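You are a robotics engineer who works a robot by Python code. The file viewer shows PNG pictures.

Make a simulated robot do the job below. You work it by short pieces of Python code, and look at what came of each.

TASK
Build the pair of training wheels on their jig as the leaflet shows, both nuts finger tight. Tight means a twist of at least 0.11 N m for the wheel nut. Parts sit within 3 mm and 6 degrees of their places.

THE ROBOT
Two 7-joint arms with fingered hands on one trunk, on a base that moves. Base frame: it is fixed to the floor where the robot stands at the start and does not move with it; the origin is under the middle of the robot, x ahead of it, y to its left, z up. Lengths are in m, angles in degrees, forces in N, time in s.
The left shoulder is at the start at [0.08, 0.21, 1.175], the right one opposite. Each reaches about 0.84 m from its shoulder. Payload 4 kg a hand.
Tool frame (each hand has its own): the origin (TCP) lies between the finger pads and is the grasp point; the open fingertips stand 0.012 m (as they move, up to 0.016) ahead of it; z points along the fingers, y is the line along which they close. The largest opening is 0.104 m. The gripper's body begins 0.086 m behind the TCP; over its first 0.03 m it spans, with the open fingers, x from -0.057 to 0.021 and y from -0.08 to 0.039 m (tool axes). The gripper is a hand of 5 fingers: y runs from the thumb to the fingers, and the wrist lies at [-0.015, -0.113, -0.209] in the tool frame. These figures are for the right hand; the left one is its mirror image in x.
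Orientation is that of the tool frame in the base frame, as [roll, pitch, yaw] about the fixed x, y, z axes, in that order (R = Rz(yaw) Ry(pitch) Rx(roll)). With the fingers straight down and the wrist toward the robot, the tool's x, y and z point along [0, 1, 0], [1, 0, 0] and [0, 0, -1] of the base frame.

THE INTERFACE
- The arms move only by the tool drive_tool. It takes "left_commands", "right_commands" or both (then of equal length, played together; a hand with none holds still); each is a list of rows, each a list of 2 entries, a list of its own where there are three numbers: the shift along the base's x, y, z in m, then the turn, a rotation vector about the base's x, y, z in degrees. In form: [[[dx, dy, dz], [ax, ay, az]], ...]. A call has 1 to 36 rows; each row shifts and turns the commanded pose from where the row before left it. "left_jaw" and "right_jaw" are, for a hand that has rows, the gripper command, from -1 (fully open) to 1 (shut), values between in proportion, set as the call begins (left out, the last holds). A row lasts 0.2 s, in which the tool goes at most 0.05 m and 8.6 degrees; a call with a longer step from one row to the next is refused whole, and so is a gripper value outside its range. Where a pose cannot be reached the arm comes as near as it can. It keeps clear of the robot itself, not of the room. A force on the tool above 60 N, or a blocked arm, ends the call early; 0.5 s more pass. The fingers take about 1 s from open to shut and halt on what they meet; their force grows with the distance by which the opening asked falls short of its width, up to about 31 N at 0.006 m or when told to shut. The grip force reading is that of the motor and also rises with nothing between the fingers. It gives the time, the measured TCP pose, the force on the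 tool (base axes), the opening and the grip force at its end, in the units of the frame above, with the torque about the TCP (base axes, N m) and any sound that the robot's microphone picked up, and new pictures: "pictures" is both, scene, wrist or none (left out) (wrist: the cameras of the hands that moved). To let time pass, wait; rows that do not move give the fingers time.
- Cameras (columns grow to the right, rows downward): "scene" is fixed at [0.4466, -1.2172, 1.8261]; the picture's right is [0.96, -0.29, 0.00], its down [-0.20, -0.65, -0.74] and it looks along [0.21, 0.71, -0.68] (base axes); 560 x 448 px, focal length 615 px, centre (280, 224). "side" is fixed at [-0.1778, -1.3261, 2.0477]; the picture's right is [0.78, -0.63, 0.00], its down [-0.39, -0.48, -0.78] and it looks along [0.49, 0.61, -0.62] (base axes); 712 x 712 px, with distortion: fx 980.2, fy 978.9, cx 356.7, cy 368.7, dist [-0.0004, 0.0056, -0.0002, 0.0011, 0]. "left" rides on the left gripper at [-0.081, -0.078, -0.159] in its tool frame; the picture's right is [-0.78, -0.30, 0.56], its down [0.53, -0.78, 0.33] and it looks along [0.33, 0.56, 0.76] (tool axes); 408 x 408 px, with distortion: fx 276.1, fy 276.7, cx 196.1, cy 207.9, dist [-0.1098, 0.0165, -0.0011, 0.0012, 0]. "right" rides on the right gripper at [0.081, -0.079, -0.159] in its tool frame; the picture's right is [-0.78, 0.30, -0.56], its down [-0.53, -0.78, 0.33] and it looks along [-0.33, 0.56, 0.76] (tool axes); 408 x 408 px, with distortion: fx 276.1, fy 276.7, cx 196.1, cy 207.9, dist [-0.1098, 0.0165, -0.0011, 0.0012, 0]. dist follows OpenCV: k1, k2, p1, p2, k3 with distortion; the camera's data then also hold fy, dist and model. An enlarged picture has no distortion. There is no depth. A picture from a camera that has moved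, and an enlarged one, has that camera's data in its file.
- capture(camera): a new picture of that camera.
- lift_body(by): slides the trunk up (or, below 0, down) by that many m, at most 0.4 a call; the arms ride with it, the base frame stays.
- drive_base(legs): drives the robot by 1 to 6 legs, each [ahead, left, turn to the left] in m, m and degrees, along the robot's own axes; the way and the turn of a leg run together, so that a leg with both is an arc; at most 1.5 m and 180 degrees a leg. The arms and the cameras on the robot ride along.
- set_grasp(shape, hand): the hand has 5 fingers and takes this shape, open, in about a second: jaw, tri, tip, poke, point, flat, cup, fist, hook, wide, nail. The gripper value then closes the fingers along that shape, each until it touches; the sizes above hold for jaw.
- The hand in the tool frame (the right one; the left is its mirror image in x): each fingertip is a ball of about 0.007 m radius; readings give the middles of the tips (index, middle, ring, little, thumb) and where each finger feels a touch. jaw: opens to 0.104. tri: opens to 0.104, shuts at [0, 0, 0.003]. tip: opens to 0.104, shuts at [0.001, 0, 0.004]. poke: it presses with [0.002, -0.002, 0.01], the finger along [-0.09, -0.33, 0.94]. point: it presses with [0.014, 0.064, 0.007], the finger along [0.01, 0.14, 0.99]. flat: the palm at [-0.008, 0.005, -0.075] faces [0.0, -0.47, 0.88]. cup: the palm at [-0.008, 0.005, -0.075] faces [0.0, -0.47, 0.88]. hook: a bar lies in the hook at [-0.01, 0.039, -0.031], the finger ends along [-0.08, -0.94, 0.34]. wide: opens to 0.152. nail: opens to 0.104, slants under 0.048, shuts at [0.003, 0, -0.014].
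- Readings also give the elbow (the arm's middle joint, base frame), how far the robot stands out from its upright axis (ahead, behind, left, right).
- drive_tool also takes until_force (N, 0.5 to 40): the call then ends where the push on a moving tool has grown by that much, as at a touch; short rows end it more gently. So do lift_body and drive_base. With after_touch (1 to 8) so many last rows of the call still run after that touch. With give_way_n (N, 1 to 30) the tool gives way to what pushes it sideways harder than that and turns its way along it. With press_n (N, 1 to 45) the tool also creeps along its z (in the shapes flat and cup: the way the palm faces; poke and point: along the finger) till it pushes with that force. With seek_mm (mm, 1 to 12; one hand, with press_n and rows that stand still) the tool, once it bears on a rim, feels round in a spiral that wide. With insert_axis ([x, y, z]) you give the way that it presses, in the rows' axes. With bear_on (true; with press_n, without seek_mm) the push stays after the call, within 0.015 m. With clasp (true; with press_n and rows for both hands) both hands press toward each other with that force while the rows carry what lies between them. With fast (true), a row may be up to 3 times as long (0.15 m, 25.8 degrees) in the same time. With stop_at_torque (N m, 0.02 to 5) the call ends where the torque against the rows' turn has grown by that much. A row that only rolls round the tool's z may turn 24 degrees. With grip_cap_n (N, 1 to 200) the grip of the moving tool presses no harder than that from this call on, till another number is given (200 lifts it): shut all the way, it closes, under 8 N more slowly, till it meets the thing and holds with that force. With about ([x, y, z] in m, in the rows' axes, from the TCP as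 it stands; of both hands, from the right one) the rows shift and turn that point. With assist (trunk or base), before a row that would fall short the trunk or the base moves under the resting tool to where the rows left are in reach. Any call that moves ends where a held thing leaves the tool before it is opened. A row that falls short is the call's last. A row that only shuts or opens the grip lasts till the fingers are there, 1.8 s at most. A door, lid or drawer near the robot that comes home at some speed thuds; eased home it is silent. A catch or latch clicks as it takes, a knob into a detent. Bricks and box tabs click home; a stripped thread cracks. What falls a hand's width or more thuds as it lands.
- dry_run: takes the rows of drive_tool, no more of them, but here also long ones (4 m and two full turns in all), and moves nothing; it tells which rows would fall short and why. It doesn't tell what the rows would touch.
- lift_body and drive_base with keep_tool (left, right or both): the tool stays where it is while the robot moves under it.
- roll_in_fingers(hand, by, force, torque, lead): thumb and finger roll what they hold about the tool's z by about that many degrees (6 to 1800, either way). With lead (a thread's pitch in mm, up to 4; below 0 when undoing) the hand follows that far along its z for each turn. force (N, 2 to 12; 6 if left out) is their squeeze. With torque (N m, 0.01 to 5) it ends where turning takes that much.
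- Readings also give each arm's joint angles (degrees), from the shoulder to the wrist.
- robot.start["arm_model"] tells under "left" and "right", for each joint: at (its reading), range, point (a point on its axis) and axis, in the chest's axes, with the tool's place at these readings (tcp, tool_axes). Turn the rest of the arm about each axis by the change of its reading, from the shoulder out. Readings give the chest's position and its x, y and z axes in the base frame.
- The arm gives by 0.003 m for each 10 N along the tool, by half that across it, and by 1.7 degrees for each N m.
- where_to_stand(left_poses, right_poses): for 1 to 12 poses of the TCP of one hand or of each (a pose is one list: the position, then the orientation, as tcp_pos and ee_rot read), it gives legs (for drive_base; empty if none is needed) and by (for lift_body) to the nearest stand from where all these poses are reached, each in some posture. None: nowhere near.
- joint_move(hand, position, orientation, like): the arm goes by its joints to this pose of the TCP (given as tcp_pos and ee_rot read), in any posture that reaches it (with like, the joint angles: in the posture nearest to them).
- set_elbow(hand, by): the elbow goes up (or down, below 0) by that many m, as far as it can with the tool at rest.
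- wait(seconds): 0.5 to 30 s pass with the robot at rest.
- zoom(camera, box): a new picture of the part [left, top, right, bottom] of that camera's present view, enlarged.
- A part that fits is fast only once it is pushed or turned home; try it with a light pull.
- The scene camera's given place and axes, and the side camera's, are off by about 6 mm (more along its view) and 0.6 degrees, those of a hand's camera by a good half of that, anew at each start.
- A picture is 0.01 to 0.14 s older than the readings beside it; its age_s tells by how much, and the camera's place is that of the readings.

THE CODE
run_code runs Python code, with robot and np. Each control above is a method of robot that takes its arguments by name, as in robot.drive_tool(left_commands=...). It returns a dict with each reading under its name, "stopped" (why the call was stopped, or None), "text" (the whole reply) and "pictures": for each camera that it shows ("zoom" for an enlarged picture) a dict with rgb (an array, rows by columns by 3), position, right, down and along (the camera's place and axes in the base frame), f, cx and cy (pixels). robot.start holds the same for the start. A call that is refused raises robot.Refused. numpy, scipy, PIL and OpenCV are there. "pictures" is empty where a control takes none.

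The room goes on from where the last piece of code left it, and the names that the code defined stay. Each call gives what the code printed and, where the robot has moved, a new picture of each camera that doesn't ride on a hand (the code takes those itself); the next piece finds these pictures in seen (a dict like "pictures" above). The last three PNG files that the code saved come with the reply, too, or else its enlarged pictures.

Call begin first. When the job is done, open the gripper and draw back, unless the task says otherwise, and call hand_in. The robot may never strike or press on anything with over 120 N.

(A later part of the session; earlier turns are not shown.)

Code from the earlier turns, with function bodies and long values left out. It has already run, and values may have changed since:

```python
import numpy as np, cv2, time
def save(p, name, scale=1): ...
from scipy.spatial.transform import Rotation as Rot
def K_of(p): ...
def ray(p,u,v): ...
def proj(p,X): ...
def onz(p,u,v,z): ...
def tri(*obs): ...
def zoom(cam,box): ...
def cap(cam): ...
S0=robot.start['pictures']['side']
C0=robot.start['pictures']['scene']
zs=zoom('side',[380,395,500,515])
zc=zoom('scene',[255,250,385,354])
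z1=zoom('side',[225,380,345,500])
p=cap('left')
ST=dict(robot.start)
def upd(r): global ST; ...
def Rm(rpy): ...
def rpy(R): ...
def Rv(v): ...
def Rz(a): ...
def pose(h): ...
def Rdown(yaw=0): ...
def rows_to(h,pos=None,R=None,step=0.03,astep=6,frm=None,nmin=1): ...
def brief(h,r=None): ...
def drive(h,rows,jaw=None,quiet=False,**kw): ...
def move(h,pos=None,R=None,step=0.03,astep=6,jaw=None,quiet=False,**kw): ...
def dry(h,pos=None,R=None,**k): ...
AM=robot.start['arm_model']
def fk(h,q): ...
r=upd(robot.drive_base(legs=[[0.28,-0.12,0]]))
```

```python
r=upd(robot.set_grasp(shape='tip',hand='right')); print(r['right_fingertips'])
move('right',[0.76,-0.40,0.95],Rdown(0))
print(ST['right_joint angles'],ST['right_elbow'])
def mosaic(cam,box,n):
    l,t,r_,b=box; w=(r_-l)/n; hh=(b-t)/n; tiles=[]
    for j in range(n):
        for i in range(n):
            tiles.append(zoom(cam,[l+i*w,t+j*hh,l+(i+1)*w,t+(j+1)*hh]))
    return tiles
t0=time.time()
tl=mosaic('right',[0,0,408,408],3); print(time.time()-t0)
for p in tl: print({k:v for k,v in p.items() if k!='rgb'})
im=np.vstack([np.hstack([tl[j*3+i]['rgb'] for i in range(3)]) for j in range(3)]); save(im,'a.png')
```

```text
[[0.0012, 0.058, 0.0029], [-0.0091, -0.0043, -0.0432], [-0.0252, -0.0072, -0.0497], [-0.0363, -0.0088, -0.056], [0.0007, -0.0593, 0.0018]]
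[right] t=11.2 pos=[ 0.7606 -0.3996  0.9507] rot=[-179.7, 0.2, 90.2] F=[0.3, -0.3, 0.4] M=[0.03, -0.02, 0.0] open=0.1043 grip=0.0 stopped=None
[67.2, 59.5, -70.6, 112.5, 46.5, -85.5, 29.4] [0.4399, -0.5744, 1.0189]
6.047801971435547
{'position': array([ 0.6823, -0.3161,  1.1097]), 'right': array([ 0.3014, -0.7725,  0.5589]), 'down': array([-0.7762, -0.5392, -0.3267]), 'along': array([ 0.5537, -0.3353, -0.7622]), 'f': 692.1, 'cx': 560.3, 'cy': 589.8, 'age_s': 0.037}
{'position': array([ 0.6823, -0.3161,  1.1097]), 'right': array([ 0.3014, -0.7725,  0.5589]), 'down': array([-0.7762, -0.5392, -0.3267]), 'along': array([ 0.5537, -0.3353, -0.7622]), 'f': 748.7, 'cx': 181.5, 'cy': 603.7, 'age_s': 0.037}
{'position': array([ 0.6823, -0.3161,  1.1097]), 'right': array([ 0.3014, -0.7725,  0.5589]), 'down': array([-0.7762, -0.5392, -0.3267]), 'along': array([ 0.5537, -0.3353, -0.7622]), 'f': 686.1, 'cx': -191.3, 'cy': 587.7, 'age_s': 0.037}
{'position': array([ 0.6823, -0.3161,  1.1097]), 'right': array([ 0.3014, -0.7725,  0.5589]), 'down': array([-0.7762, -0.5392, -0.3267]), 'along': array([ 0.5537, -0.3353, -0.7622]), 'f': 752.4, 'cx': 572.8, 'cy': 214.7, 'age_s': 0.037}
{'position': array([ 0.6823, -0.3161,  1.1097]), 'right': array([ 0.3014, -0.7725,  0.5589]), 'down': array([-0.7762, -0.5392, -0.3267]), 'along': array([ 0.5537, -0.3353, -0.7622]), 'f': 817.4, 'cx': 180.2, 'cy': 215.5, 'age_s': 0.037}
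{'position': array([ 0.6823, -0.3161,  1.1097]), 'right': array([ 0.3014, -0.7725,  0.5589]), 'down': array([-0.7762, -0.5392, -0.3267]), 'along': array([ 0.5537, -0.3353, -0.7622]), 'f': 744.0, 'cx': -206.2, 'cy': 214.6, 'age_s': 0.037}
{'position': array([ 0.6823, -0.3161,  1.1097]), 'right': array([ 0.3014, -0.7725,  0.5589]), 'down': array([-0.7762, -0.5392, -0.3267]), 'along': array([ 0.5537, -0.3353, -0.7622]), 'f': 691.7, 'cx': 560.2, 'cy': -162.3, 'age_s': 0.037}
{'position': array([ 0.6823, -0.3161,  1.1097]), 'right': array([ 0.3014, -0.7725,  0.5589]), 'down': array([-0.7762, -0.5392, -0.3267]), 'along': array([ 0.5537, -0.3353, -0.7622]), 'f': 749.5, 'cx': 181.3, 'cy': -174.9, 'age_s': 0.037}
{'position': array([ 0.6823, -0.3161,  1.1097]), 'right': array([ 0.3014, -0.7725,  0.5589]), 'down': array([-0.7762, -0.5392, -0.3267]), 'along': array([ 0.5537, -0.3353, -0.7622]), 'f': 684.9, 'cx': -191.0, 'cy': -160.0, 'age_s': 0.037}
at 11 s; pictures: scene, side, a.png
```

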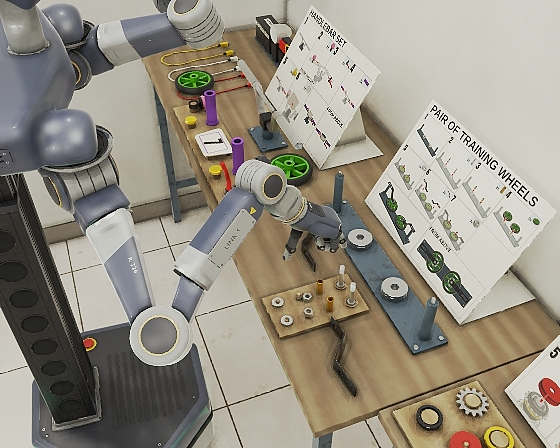

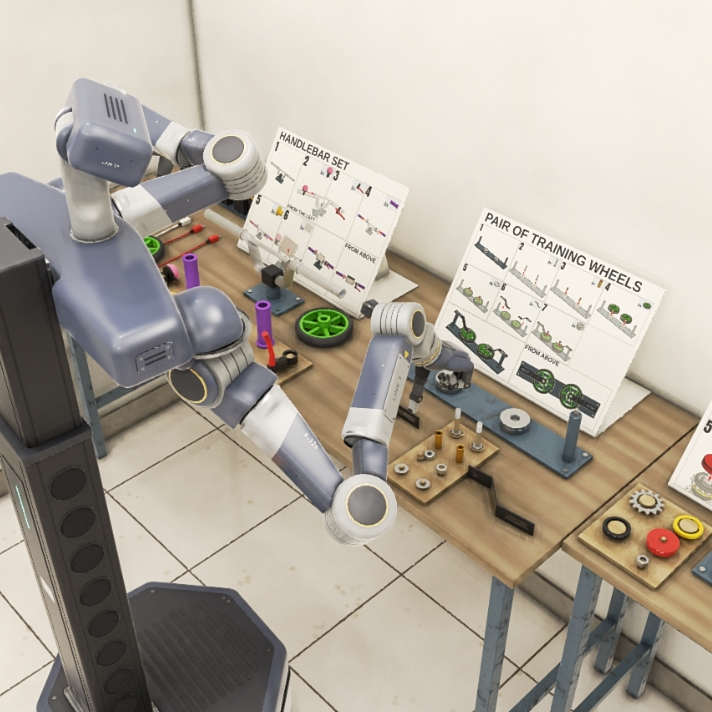

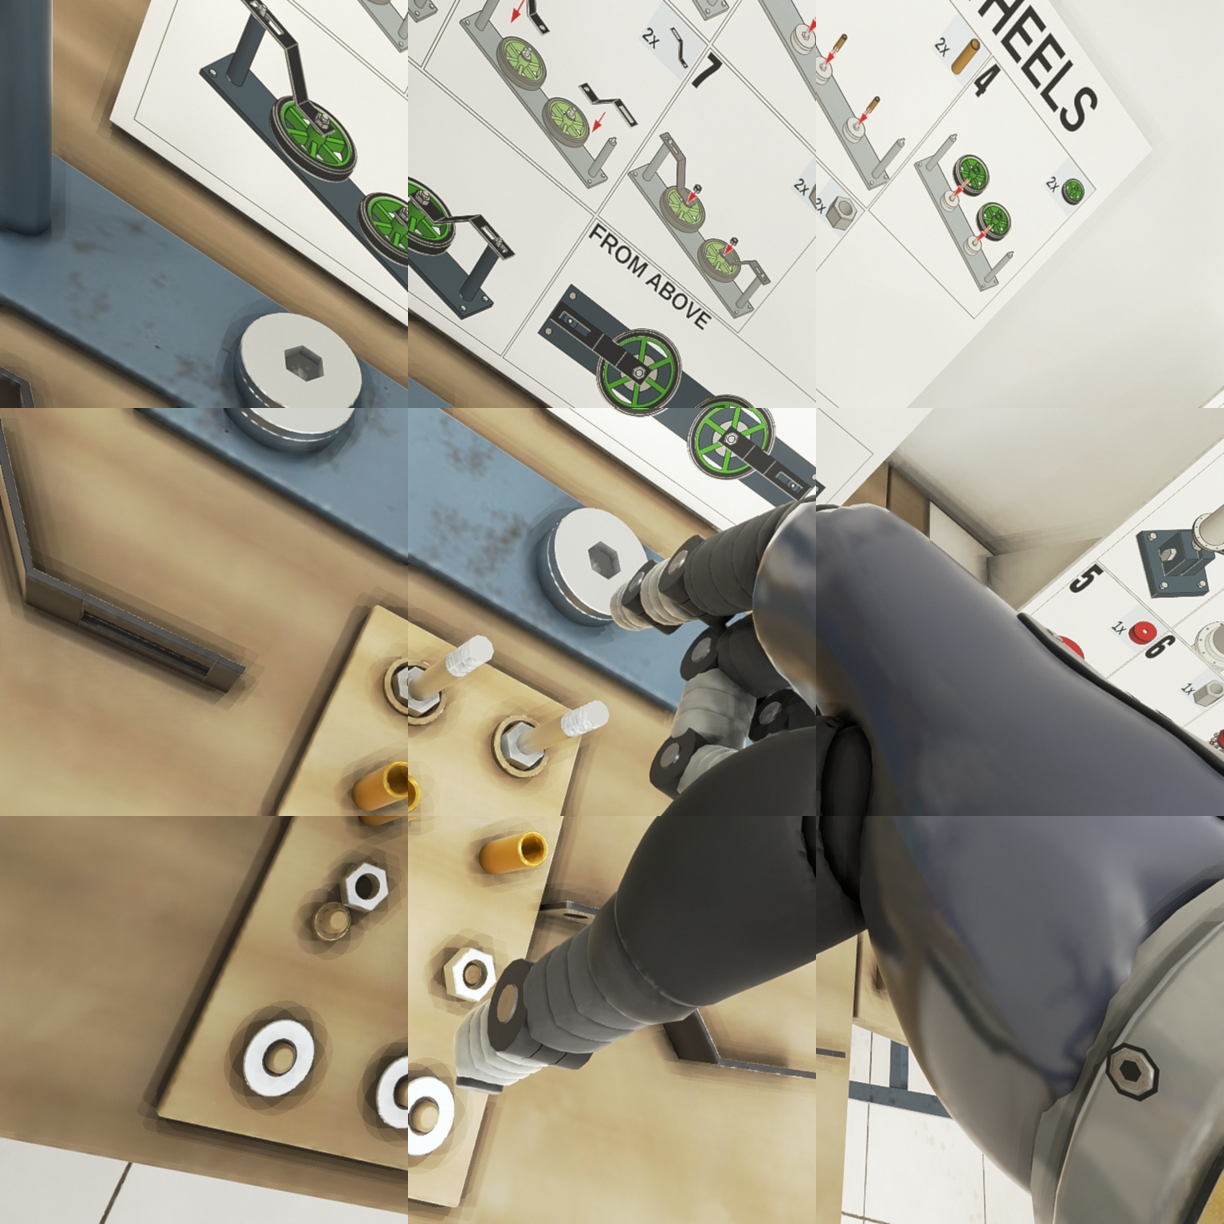

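```python
for k,(a,b) in {'TL':((484,207),(432,100)),'TR':((666,289),(557,211)),'BL':((429,340),(364,202)),'BR':((595,437),(461,324))}.items(): print(k,*tri((S0,*a),(C0,*b)))
VIEWS=[]
def grab(h='right'):
    tl=[]
    for j in range(3):
        for i in range(3):
            if h=='right' and (i==2 and j>=1): continue
            if h=='left' and (i==0 and j>=1): continue
            tl.append(zoom(h,[i*136,j*136,i*136+136,j*136+136]))
    VIEWS.append(dict(cam=h,tiles=tl,pose=pose(h)))
grab()
poses=[([0.76,-0.40,0.97],Rdown(30)),([0.80,-0.45,0.97],Rdown(60)),([0.86,-0.42,0.96],Rdown(20)),([0.86,-0.33,0.96],Rdown(-10)),([0.80,-0.28,0.97],Rdown(-30)),
([0.78,-0.33,0.98],Rv([0,-20,0])@Rdown(0)),([0.78,-0.40,0.97],Rv([20,0,0])@Rdown(10)),([0.82,-0.36,1.00],Rv([-15,10,0])@Rdown(20)),([0.72,-0.42,0.92],Rdown(15))]
for p_,R_ in poses:
    rr=robot.dry_run(right_commands=rows_to('right',p_,R_,0.045,8))
    if not rr['text'].startswith('every row'): print('skip',p_,rr['text']); continue
    move('right',p_,R_); print('  ',ST['right_joint angles']); grab()
```

```text
TL [ 1.1755 -0.0808  1.0406] [1.32, 1.32]
TR [ 1.2326 -0.504   1.0274] [0.85, 0.85]
BL [ 1.0135 -0.1063  0.7809] [1.25, 1.25]
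BR [ 1.0671 -0.5261  0.7631] [2.34, 2.34]
[right] t=12.6 pos=[ 0.7615 -0.4003  0.968 ] rot=[179.6, -0.3, 119.8] F=[0.8, -0.5, -1.4] M=[0.03, -0.01, 0.0] open=0.1043 grip=0.1 stopped=None
   [69.4, 63.4, -65.6, 103.7, 71.5, -80.6, -6.7]
[right] t=14.2 pos=[ 0.7985 -0.4482  0.9712] rot=[179.7, 0.4, 150.2] F=[0.1, 0.1, -0.5] M=[-0.01, 0.0, 0.01] open=0.1043 grip=0.1 stopped=None
   [60.9, 69.9, -59.9, 74.8, 91.4, -89.0, -52.2]
[right] t=16.0 pos=[ 0.8595 -0.4204  0.9579] rot=[-179.4, -0.5, 110.0] F=[-0.3, 0.1, 0.0] M=[-0.02, -0.01, -0.01] open=0.1043 grip=0.0 stopped=None
   [56.2, 69.4, -65.8, 82.4, 67.2, -72.9, -2.8]
[right] t=17.7 pos=[ 0.86   -0.3312  0.9607] rot=[179.7, 0.5, 79.7] F=[-0.9, 0.5, -0.9] M=[0.01, 0.03, 0.01] open=0.1043 grip=0.0 stopped=None
   [41.7, 70.2, -70.9, 92.7, 40.1, -85.8, 50.2]
[right] t=19.0 pos=[ 0.8002 -0.2792  0.9703] rot=[179.9, -0.4, 60.0] F=[-0.2, 0.2, -0.9] M=[0.01, -0.01, -0.03] open=0.1043 grip=0.1 stopped=None
   [31.1, 69.7, -71.4, 101.9, 33.0, -108.9, 79.8]
[right] t=20.6 pos=[ 0.7805 -0.3318  0.9792] rot=[160.2, 0.5, 90.3] F=[-0.3, 0.5, 0.6] M=[-0.02, 0.0, 0.01] open=0.1043 grip=0.1 stopped=None
   [65.5, 65.1, -85.7, 123.9, 25.2, -72.1, 54.2]
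[right] t=22.2 pos=[ 0.7803 -0.3997  0.9703] rot=[176.3, -19.9, 100.2] F=[0.6, -0.7, 0.8] M=[-0.04, -0.03, -0.01] open=0.1043 grip=0.0 stopped=None
   [76.8, 70.4, -76.6, 100.2, 83.0, -62.5, 14.4]
[right] t=24.2 pos=[ 0.82   -0.3598  1.001 ] rot=[-165.3, 10.7, 111.2] F=[-0.7, 0.8, -0.7] M=[0.02, 0.0, 0.0] open=0.1043 grip=0.1 stopped=None
   [47.1, 94.7, -82.3, 88.5, 77.1, -80.3, 18.8]
[right] t=25.7 pos=[ 0.72  -0.419  0.922] rot=[-179.8, 0.0, 105.3] F=[0.6, -0.1, 0.2] M=[0.01, 0.02, -0.03] open=0.1043 grip=0.0 stopped=None
   [84.9, 74.8, -90.3, 114.6, 66.8, -60.1, 15.3]
at 26 s; pictures: scene, side, 125_zoom.png, 126_zoom.png, 127_zoom.png
```

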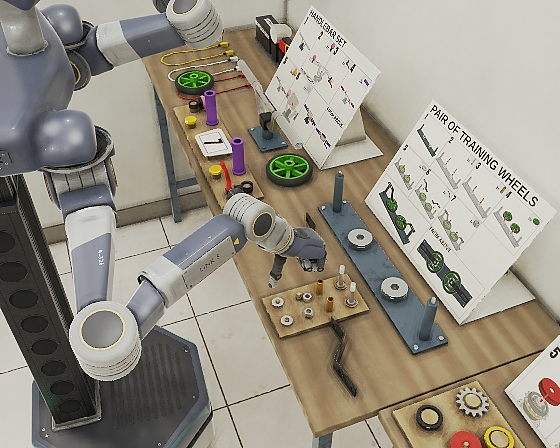

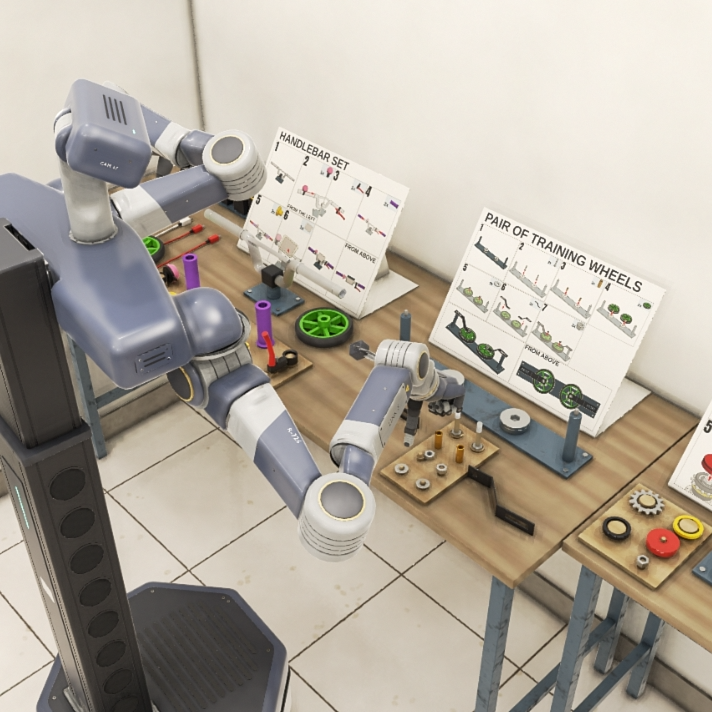

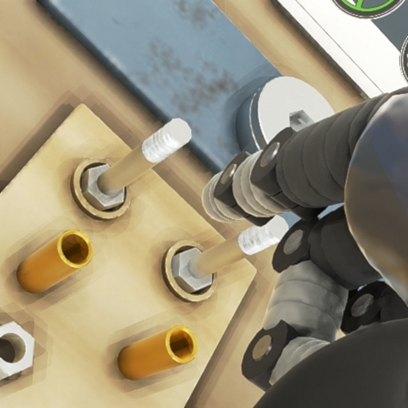

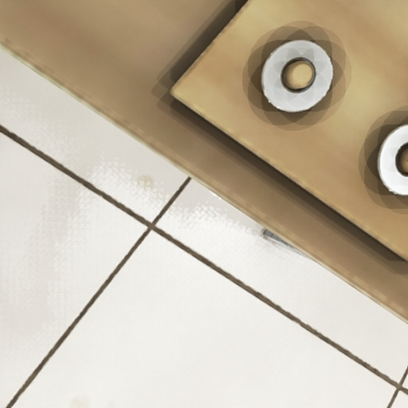

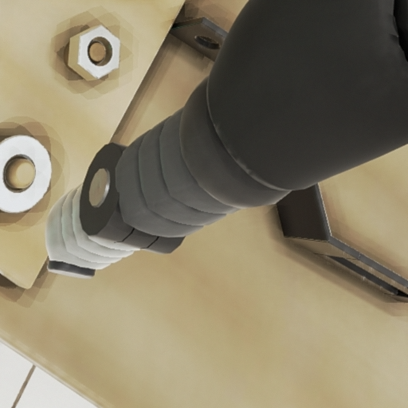

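```python
from scipy.optimize import least_squares
# fixed camera tiles
FT={'side':[zoom('side',[l,t,l+130,t+130]) for l,t in [(440,210),(540,240),(425,300),(520,320),(375,395),(420,350),(470,390),(370,300)]],
    'scene':[zoom('scene',[l,t,l+120,t+96]) for l,t in [(390,100),(445,140),(360,170),(420,210),(400,240),(255,255),(310,170),(330,215),(350,265)]]}
for c in FT: VIEWS.append(dict(cam=c,tiles=FT[c],pose=None))
CAL={c:np.zeros(6) for c in ('right','left','side','scene')}
def Rc(p):
    M=np.array([p['right'],p['down'],p['along']],float).T
    U,_,Vt=np.linalg.svd(M); return U@Vt
def fix(p,cam,extra=None):
    c=CAL[cam]; R=Rc(p); pos=np.array(p['position'])+R@c[:3]; R=R@Rot.from_rotvec(c[3:]).as_matrix()
    if extra is not None:
        pos=pos+extra[:3]; R=Rot.from_rotvec(extra[3:]).as_matrix()@R
    q=dict(p); q.update(position=pos,right=R[:,0],down=R[:,1],along=R[:,2],cam=cam); return q
def ortho(p,X0,half,res,u=(0,-1,0),v=(-1,0,0)):
    n=int(round(half/res)); g=np.arange(-n,n+1)*res
    A,B=np.meshgrid(g,g); P=np.array(X0)+A[...,None]*np.array(u)+B[...,None]*np.array(v)
    uv=proj(p,P.reshape(-1,3)).reshape(2*n+1,2*n+1,2).astype(np.float32)
    H,W=p['rgb'].shape[:2]
    ok=(uv[...,0]>=0)&(uv[...,0]<=W-1)&(uv[...,1]>=0)&(uv[...,1]<=H-1)
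    return cv2.remap(p['rgb'],uv[...,0]-0.5,uv[...,1]-0.5,cv2.INTER_CUBIC),ok
def best_tile(V,X):
    best=None
    for p in V['tiles']:
        q=fix(p,V['cam'],V.get('extra'))
        if (np.array(X)-q['position'])@q['along']<0.03: continue
        u,v=proj(q,X); H,W=p['rgb'].shape[:2]; m=min(u,v,W-u,H-v)
        if m>0 and (best is None or m>best[0]): best=(m,q,p)
    return best
BL=np.array([1.0135,-0.1063,0.775]); eu=np.array([0.055,-0.421,0]); eu/=np.linalg.norm(eu)
ev=np.array([0.164,0.023,0.262]); ev-=eu*(ev@eu); ev/=np.linalg.norm(ev)
ims=[]
for V in VIEWS:
    X=BL+eu*0.30+ev*0.06
    b=best_tile(V,X)
    ims.append(ortho(b[1],X,0.05,0.0005,eu,-ev)[0] if b else np.zeros((201,201,3),np.uint8))
ims2=[]
for V in VIEWS:
    X=np.array([0.944,-0.244,0.797])
    b=best_tile(V,X)
    ims2.append(ortho(b[1],X,0.05,0.0005)[0] if b else np.zeros((201,201,3),np.uint8))
save(np.vstack([np.hstack(ims[:6]),np.hstack(ims[6:]),np.hstack(ims2[:6]),np.hstack(ims2[6:])]),'a.png')
```

```text
Traceback (most recent call last):
  File "code11", line 5, in <module>
    'scene':[zoom('scene',[l,t,l+120,t+96]) for l,t in [(390,100),(445,140),(360,170),(420,210),(400,240),(255,255),(310,170),(330,215),(350,265)]]}
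             ~~~~^^^^^^^^^^^^^^^^^^^^^^^^^^
  File "code5", line 30, in zoom
    return robot.zoom(camera=cam,box=[int(round(b)) for b in box])['pictures']['zoom']
           ~~~~~~~~~~^^^^^^^^^^^^^^^^^^^^^^^^^^^^^^^^^^^^^^^^^^^^^
Refused: 565 is not a number from 0 to 560
at 26 s; pictures: 135_zoom.png, 136_zoom.png, 137_zoom.png
```

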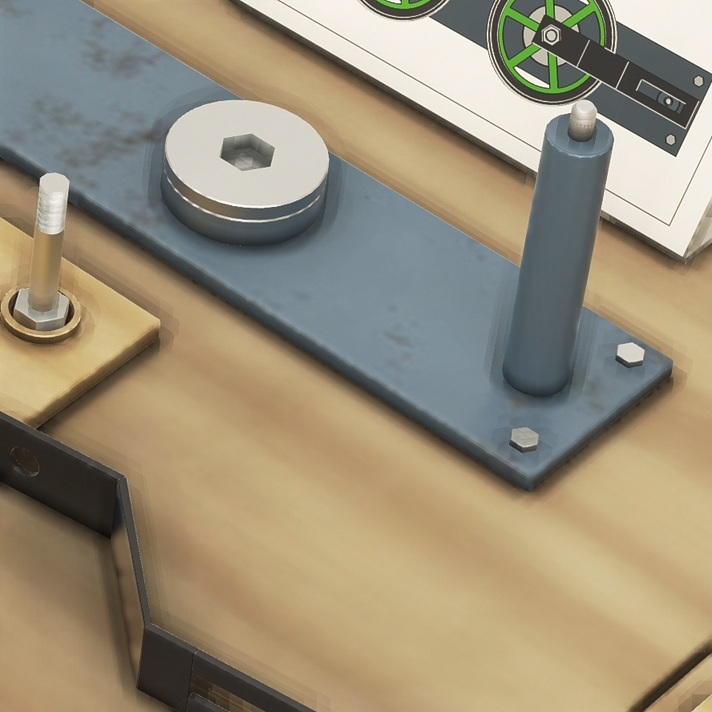

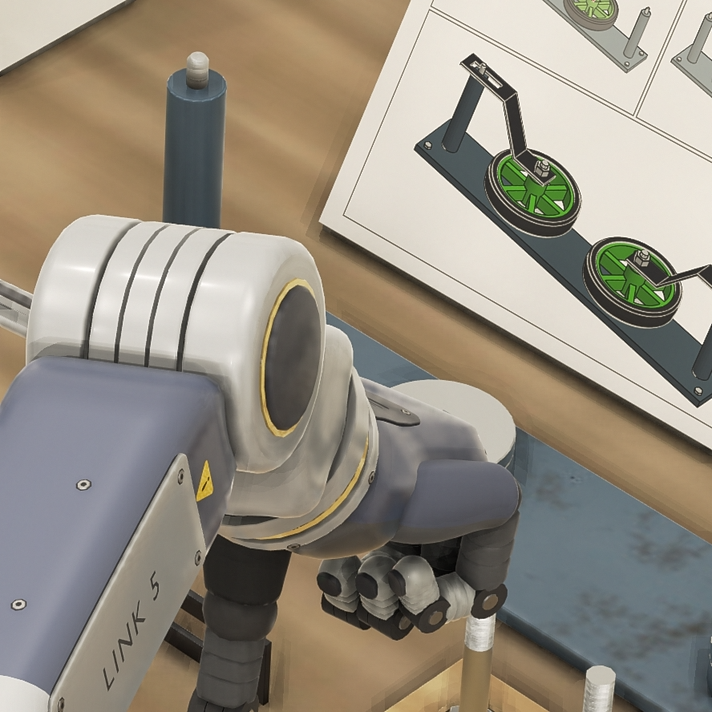

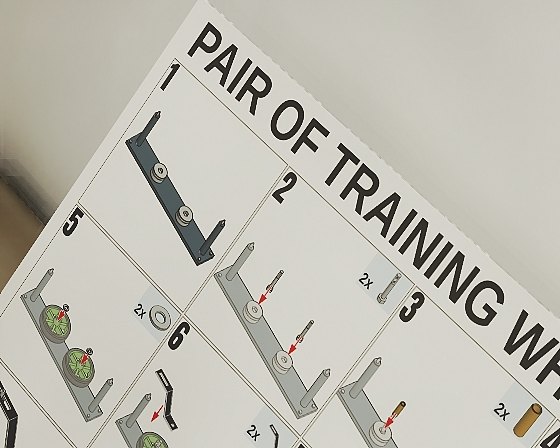

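```python
move('right',[0.66,-0.30,1.02],Rdown(10)); grab()
from scipy.optimize import least_squares
FT={'side':[zoom('side',[l,t,l+130,t+130]) for l,t in [(440,210),(540,240),(425,300),(520,320),(375,395),(420,350),(470,390),(370,300)]],
    'scene':[zoom('scene',[l,t,l+120,t+96]) for l,t in [(390,100),(440,140),(360,170),(420,210),(400,240),(255,255),(310,170),(330,215),(350,265)]]}
for c in FT: VIEWS.append(dict(cam=c,tiles=FT[c],pose=None))
CAL={c:np.zeros(6) for c in ('right','left','side','scene')}
def Rc(p):
    M=np.array([p['right'],p['down'],p['along']],float).T
    U,_,Vt=np.linalg.svd(M); return U@Vt
def fix(p,cam,extra=None):
    c=CAL[cam]; R=Rc(p); pos=np.array(p['position'])+R@c[:3]; R=R@Rot.from_rotvec(c[3:]).as_matrix()
    if extra is not None:
        pos=pos+extra[:3]; R=Rot.from_rotvec(extra[3:]).as_matrix()@R
    q=dict(p); q.update(position=pos,right=R[:,0],down=R[:,1],along=R[:,2],cam=cam); return q
def ortho(p,X0,half,res,u=(0,-1,0),v=(-1,0,0)):
    n=int(round(half/res)); g=np.arange(-n,n+1)*res
    A,B=np.meshgrid(g,g); P=np.array(X0)+A[...,None]*np.array(u)+B[...,None]*np.array(v)
    uv=proj(p,P.reshape(-1,3)).reshape(2*n+1,2*n+1,2).astype(np.float32)
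    H,W=p['rgb'].shape[:2]
    ok=(uv[...,0]>=0)&(uv[...,0]<=W-1)&(uv[...,1]>=0)&(uv[...,1]<=H-1)
    return cv2.remap(p['rgb'],uv[...,0]-0.5,uv[...,1]-0.5,cv2.INTER_CUBIC),ok
def best_tile(V,X):
    best=None
    for p in V['tiles']:
        q=fix(p,V['cam'],V.get('extra'))
        if (np.array(X)-q['position'])@q['along']<0.03: continue
        u,v=proj(q,X); H,W=p['rgb'].shape[:2]; m=min(u,v,W-u,H-v)
        if m>0 and (best is None or m>best[0]): best=(m,q,p)
    return best
BL=np.array([1.0135,-0.1063,0.775]); eu=np.array([0.055,-0.421,0]); eu/=np.linalg.norm(eu)
ev=np.array([0.164,0.023,0.262]); ev-=eu*(ev@eu); ev/=np.linalg.norm(ev)
def strip(X,u=(0,-1,0),v=(-1,0,0),half=0.04,res=0.0005):
    n=2*int(round(half/res))+1; ims=[]
    for V in VIEWS:
        b=best_tile(V,X)
        ims.append(ortho(b[1],X,half,res,u,v)[0] if b else np.zeros((n,n,3),np.uint8))
    while len(ims)%7: ims.append(np.zeros((n,n,3),np.uint8))
    return np.vstack([np.hstack(ims[i:i+7]) for i in range(0,len(ims),7)])
save(np.vstack([strip(BL+eu*0.30+ev*0.06,eu,-ev),strip(np.array([0.944,-0.244,0.797])),strip(np.array([0.6947,-0.3806,0.80]))]),'a.png')
```

```text
[right] t=27.4 pos=[ 0.659  -0.2987  1.0175] rot=[179.7, 0.0, 100.0] F=[-0.1, -0.2, -0.3] M=[0.01, 0.01, -0.02] open=0.1043 grip=0.0 stopped=None
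at 27 s; pictures: scene, side, a.png
```

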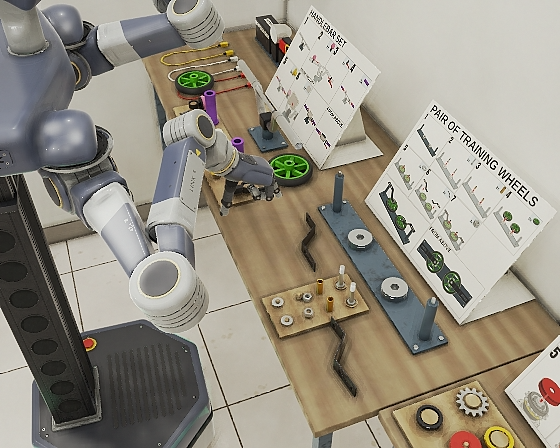

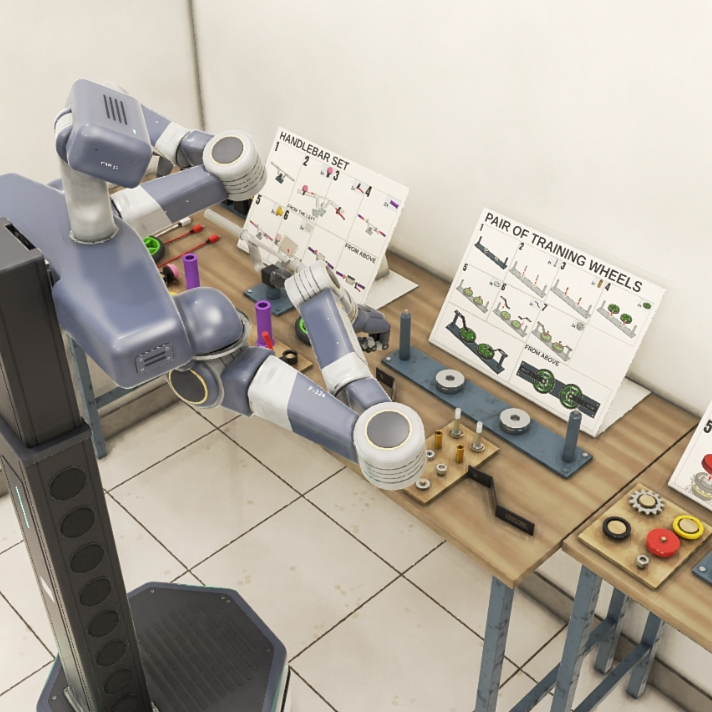

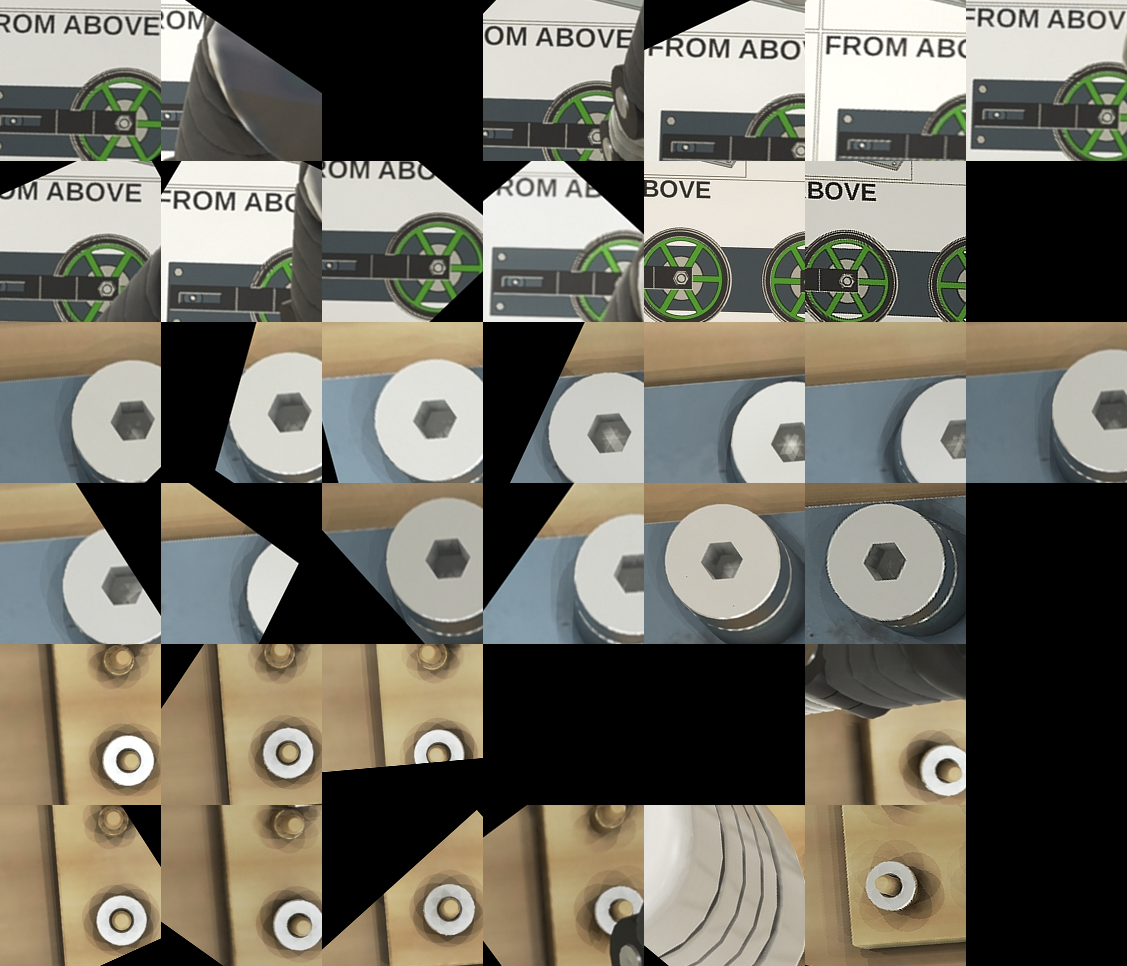

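```python
def obs_from_strip(X,u,v,d,half=0.04,res=0.0005):
    out=[]; n=int(round(half/res))
    for i,(a,b) in d.items():
        bt=best_tile(VIEWS[i],X); P=np.array(X)+(a-n)*res*np.array(u)+(b-n)*res*np.array(v)
        out.append((i,bt[2],proj(bt[1],P)))
    return out
U0,V0=np.array([0,-1.,0]),np.array([-1.,0,0])
LM=[]
LM.append(dict(X=np.array([0.944,-0.26,0.797]),obs=obs_from_strip([0.944,-0.244,0.797],U0,V0,{0:(132,99),1:(128,90),2:(113,96),3:(126,111),6:(147,89),7:(123,102),9:(125,75),11:(78,77),12:(80,79)})))
LM.append(dict(X=np.array([0.68,-0.40,0.80]),obs=obs_from_strip([0.6947,-0.3806,0.80],U0,V0,{0:(128,116),1:(127,108),2:(117,111),7:(121,115),8:(138,120),9:(127,104),10:(137,106),12:(86,80)})))
Xl=BL+eu*0.30+ev*0.06
LM.append(dict(X=Xl.copy(),obs=obs_from_strip(Xl,eu,-ev,{0:(124,124),3:(107,136),4:(154,150),6:(135,117),7:(107,127),9:(116,107),11:(37,117),12:(43,120)})))
def BA(LM,cams=('right','side','scene'),sig=0.0003,pose_sig=(0.0003,np.radians(0.1)),verbose=True):
    hv=[i for i,V in enumerate(VIEWS) if V['pose'] is not None and V['cam'] in cams]
    nc=len(cams); O=[]
    for j,L in enumerate(LM):
        for i,p,uv in L['obs']:
            O.append((j,i,np.array(p['position']),Rc(p),np.array([(uv[0]-p['cx'])/p['f'],(uv[1]-p['cy'])/p['f']])))
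    J=np.array([o[0] for o in O]); I=np.array([o[1] for o in O]); P=np.array([o[2] for o in O]); RR=np.array([o[3] for o in O]); XY=np.array([o[4] for o in O])
    CI=np.array([cams.index(VIEWS[i]['cam']) for i in I]); HI=np.array([hv.index(i) if i in hv else len(hv) for i in I])
    x0=np.concatenate([np.concatenate([CAL[c] for c in cams]),np.zeros(6*len(hv)),np.concatenate([L['X'] for L in LM])])
    csig=np.concatenate([[0.004]*3+[np.radians(0.4)]*3 if c in('left','right') else [0.008,0.008,0.015]+[np.radians(0.7)]*3 for c in cams])
    psig=np.tile([pose_sig[0]]*3+[pose_sig[1]]*3,len(hv))
    def rs(x):
        C=x[:6*nc].reshape(-1,6); E=np.vstack([x[6*nc:6*nc+6*len(hv)].reshape(-1,6),np.zeros(6)]); X=x[6*nc+6*len(hv):].reshape(-1,3)
        pos=P+np.einsum('nij,nj->ni',RR,C[CI,:3])+E[HI,:3]
        R=Rot.from_rotvec(E[:,3:]).as_matrix()[HI]@RR@Rot.from_rotvec(C[:,3:]).as_matrix()[CI]
        Xc=np.einsum('nji,nj->ni',R,X[J]-pos)
        return (Xc[:,:2]-XY*Xc[:,2:])
    def f(x):
        r=rs(x).ravel()/sig; r=np.sign(r)*np.sqrt(2*(np.sqrt(1+r*r)-1))
        return np.concatenate([r,x[:6*nc]/csig,x[6*nc:6*nc+6*len(hv)]/psig])
    s=least_squares(f,x0,x_scale=1e-3,max_nfev=60)
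    x=s.x
    for k,c in enumerate(cams): CAL[c]=x[6*k:6*k+6].copy()
    for k,i in enumerate(hv): VIEWS[i]['extra']=x[6*nc+6*k:6*nc+6*k+6].copy()
    for j,L in enumerate(LM): L['X']=x[6*nc+6*len(hv)+3*j:][:3].copy()
    r=np.linalg.norm(rs(x),axis=1)*1000
    cov=np.linalg.pinv(s.jac.T@s.jac); sd=np.sqrt(np.diag(cov))
    if verbose:
        for k,c in enumerate(cams): print(c,CAL[c][:3]*1000,np.degrees(CAL[c][3:]),'sd',sd[6*k:6*k+3]*1000,np.degrees(sd[6*k+3:6*k+6]))
        print('n',len(r),'resid mm med',np.median(r),'90%',np.percentile(r,90))
    return r,J,I
r,J,I=BA(LM,sig=0.0007); print([L['X'] for L in LM])
BL2=LM[2]['X']-eu*0.285-ev*0.042
save(np.vstack([strip(LM[2]['X'],eu,-ev),strip(LM[0]['X']),strip(LM[1]['X'])]),'a.png')
```

```text
right [ 1.1695 -2.8223  0.1527] [ 0.1324  0.0167 -0.0794] sd [1.7773 1.6779 1.7555] [0.2372 0.2342 0.2343]
side [ 0.1037  0.3574 -3.6559] [-0.1033  0.0534 -0.031 ] sd [ 7.5837  7.5836 10.8875] [0.2283 0.2274 0.352 ]
scene [-0.5563 -0.2466 11.4976] [-0.2135 -0.3789 -0.1931] sd [6.8619 6.6216 6.8046] [0.2803 0.291  0.2982]
n 25 resid mm med 0.44027192906214624 90% 0.8382930025887106
[array([ 0.9168, -0.2741,  0.8262]), array([ 0.681 , -0.4001,  0.8185]), array([ 1.0367, -0.41  ,  0.8424])]
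at 27 s; pictures: a.png
```

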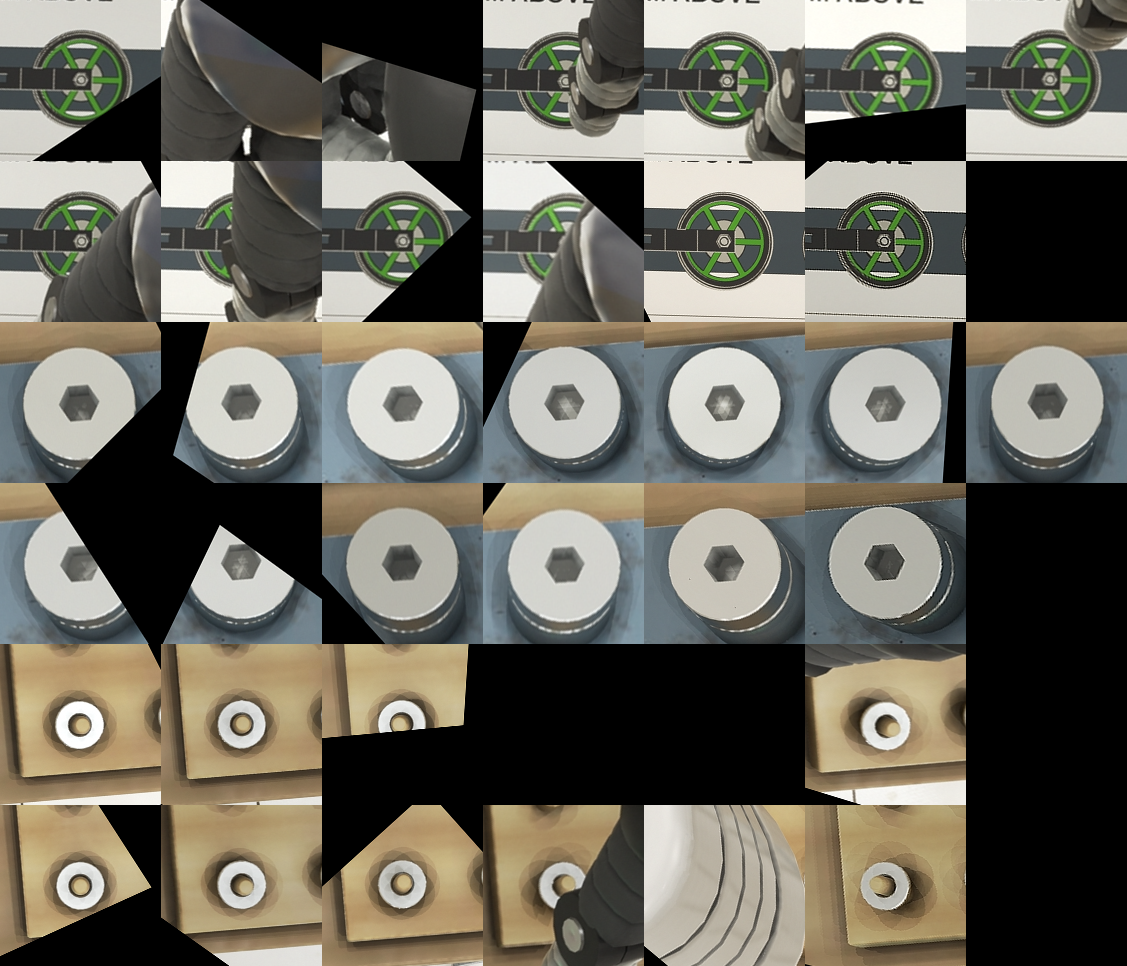

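```python
from scipy.ndimage import map_coordinates, gaussian_filter
def gray(a): return cv2.cvtColor(a,cv2.COLOR_RGB2GRAY).astype(np.float32)
def patch_lm(X,u,v,ref,half=0.012,search=0.005,res=0.0004,thr=0.85,cams=None):
    b=best_tile(VIEWS[ref],X)
    if b is None: return None
    T,ok=ortho(b[1],X,half,res,u,v)
    if not ok.all(): return None
    T=cv2.GaussianBlur(gray(T),(0,0),1.3)
    gx,gy=np.gradient(T); ev_=np.linalg.eigvalsh([[np.mean(gx*gx),np.mean(gx*gy)],[np.mean(gx*gy),np.mean(gy*gy)]])
    if ev_[0]<8: return None
    obs=[]
    for i,V in enumerate(VIEWS):
        if cams and V['cam'] not in cams: continue
        b=best_tile(V,X)
        if b is None: continue
        I_,ok=ortho(b[1],X,half+search,res,u,v)
        if ok.mean()<0.97: continue
        c=cv2.matchTemplate(cv2.GaussianBlur(gray(I_),(0,0),1.0),T,cv2.TM_CCOEFF_NORMED)
        _,m,_,(a,bb)=cv2.minMaxLoc(c)
        if m<thr or a in(0,c.shape[1]-1) or bb in(0,c.shape[0]-1): continue
        da=0.5*(c[bb,a-1]-c[bb,a+1])/(c[bb,a-1]-2*m+c[bb,a+1]); db=0.5*(c[bb-1,a]-c[bb+1,a])/(c[bb-1,a]-2*m+c[bb+1,a])
        n=(c.shape[0]-1)/2
        P=np.array(X)+(a+da-n)*res*np.array(u)+(bb+db-n)*res*np.array(v)
        obs.append((i,b[2],proj(b[1],P)))
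    return dict(X=np.array(X,float),obs=obs) if len(obs)>=3 else None
def circle_fit(q,X,rad,search=0.002,sign=-1,n=72,chan=None,normal=(0,0,1),fixr=False):
    # edge of a circle in the plane through X; sign=-1: brighter inside. returns centre, radius, share of inliers
    nz=np.array(normal,float); e1=np.cross([0,1,0],nz); e1/=np.linalg.norm(e1); e2=np.cross(nz,e1)
    G=gray(q['rgb']) if chan is None else chan(q['rgb'].astype(np.float32))
    G=gaussian_filter(G,0.8); H,W=G.shape
    th=np.arange(n)*2*np.pi/n; rr=np.linspace(rad-search,rad+search,61)
    D=np.cos(th)[:,None]*e1+np.sin(th)[:,None]*e2
    P=np.array(X)+rr[None,:,None]*D[:,None,:]
    uv=proj(q,P.reshape(-1,3)).reshape(n,61,2)
    ok=((uv[...,0]>1)&(uv[...,0]<W-1)&(uv[...,1]>1)&(uv[...,1]<H-1)).all(1)
    s=map_coordinates(G,[uv[...,1]-0.5,uv[...,0]-0.5],order=3,mode='nearest')
    g=np.gradient(gaussian_filter(s,(0,1)),axis=1); g=np.abs(g) if sign==0 else g*sign
    k=g.argmax(1); ok&=(k>0)&(k<60)
    if ok.sum()<10: return None
    pts=np.stack([rr[k]*np.cos(th),rr[k]*np.sin(th)],1)[ok]
    best=None; rng=np.random.default_rng(0); tol=0.00025
    for _ in range(200):
        a=pts[rng.choice(len(pts),3,replace=False)]
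        A=np.c_[2*a,np.ones(3)]
        if abs(np.linalg.det(A))<1e-9: continue
        c=np.linalg.solve(A,(a**2).sum(1)); r_=np.sqrt(c[2]+c[:2]@c[:2])
        if abs(r_-rad)>max(0.08*rad,0.0005): continue
        inl=np.abs(np.linalg.norm(pts-c[:2],axis=1)-r_)<tol
        if best is None or inl.sum()>best[0].sum(): best=(inl,c[:2],r_)
    if best is None: return None
    a=pts[best[0]]
    s=least_squares(lambda x:np.linalg.norm(a-x[:2],axis=1)-(rad if fixr else x[2]),[*best[1],best[2]],x_scale=1e-3).x
    return np.array(X)+s[0]*e1+s[1]*e2, s[2], best[0].sum()/n
def circle_lm(X,rad,minin=0.6,views=None,**k):
    obs=[];rs_=[]
    for i,V in enumerate(VIEWS):
        if views is not None and i not in views: continue
        b=best_tile(V,X)
        if b is None: continue
        c=circle_fit(b[1],X,rad,**k)
        if c and c[2]>=minin: obs.append((i,b[2],proj(b[1],c[0]))); rs_.append(c[1])
    return dict(X=np.array(X,float),obs=obs,r=np.array(rs_))
def tri_lm(L): return tri(*[(fix(p,VIEWS[i]['cam'],VIEWS[i].get('extra')),*uv) for i,p,uv in L['obs']])
S1=fix(S0,'side'); C1=fix(C0,'scene'); zs1=fix(zs,'side'); zc1=fix(zc,'scene')
G={'sockL':(LM[0]['X'],0.028),'sockR':(tri((S1,515,418),(C1,395,287))[0],0.028),'wL':(LM[1]['X'],0.012),'wR':(tri((zs1,254,523),(zc1,137,302))[0],0.012)}
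CL={}
for k,(X,rad) in G.items():
    L=circle_lm(X,rad,search=0.003); X=tri_lm(L)[0]; L=circle_lm(X,rad); CL[k]=L; print(k,tri_lm(L),L['r']*1000)
O0=LM[2]['X']; PL=[]
for a in np.arange(-0.27,0.14,0.03):
    for b in np.arange(-0.02,0.26,0.03):
        L=patch_lm(O0+eu*a+ev*b,eu,-ev,11,search=0.007)
        if L: PL.append(L)
print(len(PL))
r,J,I=BA(list(CL.values())+PL,sig=0.0002)
for i,V in enumerate(VIEWS): print(i,(I==i).sum(),np.median(r[I==i]).round(2), None if 'extra' not in V else (V['extra'][:3]*1000,np.degrees(V['extra'][3:])))
for k,L in CL.items(): print(k,L['X'])
```

```text
sockL (array([ 0.9166, -0.2742,  0.826 ]), [0.77, 0.11, 0.42, 0.55, 0.06, 0.47, 0.6, 0.26, 0.63, 0.12, 0.68]) [28.032  28.0287 27.9577 27.9954 27.9565 28.0674 28.0569 28.0034 28.0263 28.1471 28.0938]
sockR (array([ 0.9306, -0.4378,  0.8254]), [0.4, 0.39, 0.16, 0.38, 0.35, 0.24]) [28.1657 27.9628 28.0905 28.0771 28.1437 28.0837]
wL (array([ 0.6808, -0.4   ,  0.8187]), [0.38, 0.27, 0.58, 0.05, 0.47, 0.65, 0.4, 0.23]) [11.9161 11.8948 12.0029 11.8491 11.9915 11.9616 12.0433 12.0501]
wR (array([ 0.6851, -0.4518,  0.8184]), [0.39, 0.57, 0.64, 0.56, 0.84, 1.25, 0.29]) [11.9675 11.8428 11.9745 11.959  11.9684 12.081  12.1126]
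70
right [ 0.7777 -4.6583 -0.3259] [ 0.0572  0.095  -0.0262] sd [0.5091 0.458  0.8202] [0.0749 0.0759 0.0903]
side [ 3.147  -2.8589  8.3788] [-0.151  -0.0075 -0.0477] sd [2.7828 2.737  3.1605] [0.0854 0.0878 0.0861]
scene [-0.0566 -2.0308 19.1009] [-0.2343 -0.3775 -0.1993] sd [2.004  1.8753 2.2915] [0.0812 0.0889 0.0853]
n 491 resid mm med 0.05093680823863829 90% 0.12237249708659537
0 30 0.05 (array([ 0.41  , -0.4692,  0.0787]), array([ 0.0165, -0.0501, -0.0685]))
1 35 0.04 (array([ 0.0308,  0.0694, -0.2246]), array([-0.0026,  0.0105,  0.0041]))
2 20 0.06 (array([ 0.3386, -0.1735,  0.1842]), array([ 0.0894, -0.1271, -0.0247]))
3 31 0.04 (array([-0.2487,  0.1947,  0.2372]), array([-0.0801, -0.042 ,  0.0416]))
4 30 0.07 (array([-0.0968, -0.1041,  0.4672]), array([ 0.0873,  0.0312, -0.0829]))
5 28 0.04 (array([ 0.1268, -0.1228, -0.3425]), array([ 0.0351, -0.0005, -0.0221]))
6 41 0.05 (array([-0.0759,  0.0549, -0.109 ]), array([-0.0018,  0.0647,  0.0102]))
7 36 0.05 (array([ 0.3163,  0.1539, -0.2658]), array([0.1065, 0.0521, 0.0599]))
8 28 0.06 (array([-0.0551,  0.0786, -0.3227]), array([-0.068 ,  0.1092, -0.031 ]))
9 28 0.06 (array([-0.8242,  0.1449,  0.1987]), array([-0.0418, -0.0126,  0.    ]))
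10 38 0.06 (array([0.0695, 0.1644, 0.1008]), array([-0.0119, -0.1262,  0.1197]))
11 73 0.04 None
12 73 0.06 None
sockL [ 0.9169 -0.2733  0.8275]
sockR [ 0.9302 -0.4364  0.8275]
wL [ 0.6816 -0.3986  0.8202]
wR [ 0.6859 -0.4503  0.8203]
at 27 s; pictures: none, as the robot has not moved
```

```python
S1=fix(S0,'side'); C1=fix(C0,'scene'); zs1=fix(zs,'side'); zc1=fix(zc,'scene')
pts={'boltL':((462,87),(376,72)),'boltR':((591,167),(423,146)),'slvL':((348,222),(280,133)),'slvR':((476,307),(323,210)),
'nutL':((294,347),(227,198)),'nutR':((365,425),(231,262)),
'trayFR':((266,645),(111,377)),'trayFL':((4,452),(31,209)),'trayBR':((706,318),(491,256)),'brRtop':((528,414),(330,286)), 'brLtop':((234,131),(261,58)),'brLbot':((231,198),(258,95))}
P={}
for k,(a,b) in pts.items(): P[k],e=tri((zs1,*a),(zc1,*b)); print(k,P[k],e)
pts={'wheelA':((323,318),(289,165)),'wheelB':((137,243),(194,77)),'postL':((406,312),(340,173)),'postR':((577,410),(433,298))}
for k,(a,b) in pts.items(): P[k],e=tri((S1,*a),(C1,*b)); print(k,P[k],e)
for k,L in CL.items(): P[k]=L['X'].copy()
save(np.vstack([strip(P['boltL'],half=0.016,res=0.0002),strip(P['boltR'],half=0.016,res=0.0002),strip(P['slvL'],half=0.016,res=0.0002)]),'a.png')
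save(np.vstack([strip(P['nutL'],half=0.016,res=0.0002),strip(P['nutR'],half=0.016,res=0.0002),strip(P['sockR'],half=0.016,res=0.0002)]),'b.png')
```

```text
boltL [ 0.8271 -0.3859  0.8704] [0.04, 0.04]
boltR [ 0.831  -0.4383  0.8715] [0.07, 0.07]
slvL [ 0.7773 -0.3899  0.8458] [0.16, 0.16]
slvR [ 0.7803 -0.4432  0.8472] [0.13, 0.13]
nutL [ 0.7474 -0.4     0.8185] [0.16, 0.16]
nutR [ 0.7339 -0.4457  0.828 ] [0.05, 0.05]
trayFR [ 0.6643 -0.4797  0.8077] [0.28, 0.28]
trayFL [ 0.655  -0.3723  0.8098] [0.25, 0.25]
trayBR [ 0.8608 -0.4652  0.811 ] [0.0, 0.0]
brRtop [ 0.7734 -0.4745  0.8302] [0.0, 0.0]
brLtop [ 0.7905 -0.3243  0.8299] [0.51, 0.51]
brLbot [ 0.7896 -0.3253  0.803 ] [0.22, 0.22]
wheelA [0.8398 0.0355 0.8323] [3.5, 3.5]
wheelB [0.6845 0.5571 0.8328] [1.38, 1.38]
postL [ 0.9078 -0.1477  0.9227] [0.36, 0.36]
postR [ 0.9376 -0.5622  0.9294] [1.04, 1.04]
at 27 s; pictures: a.png, b.png
```

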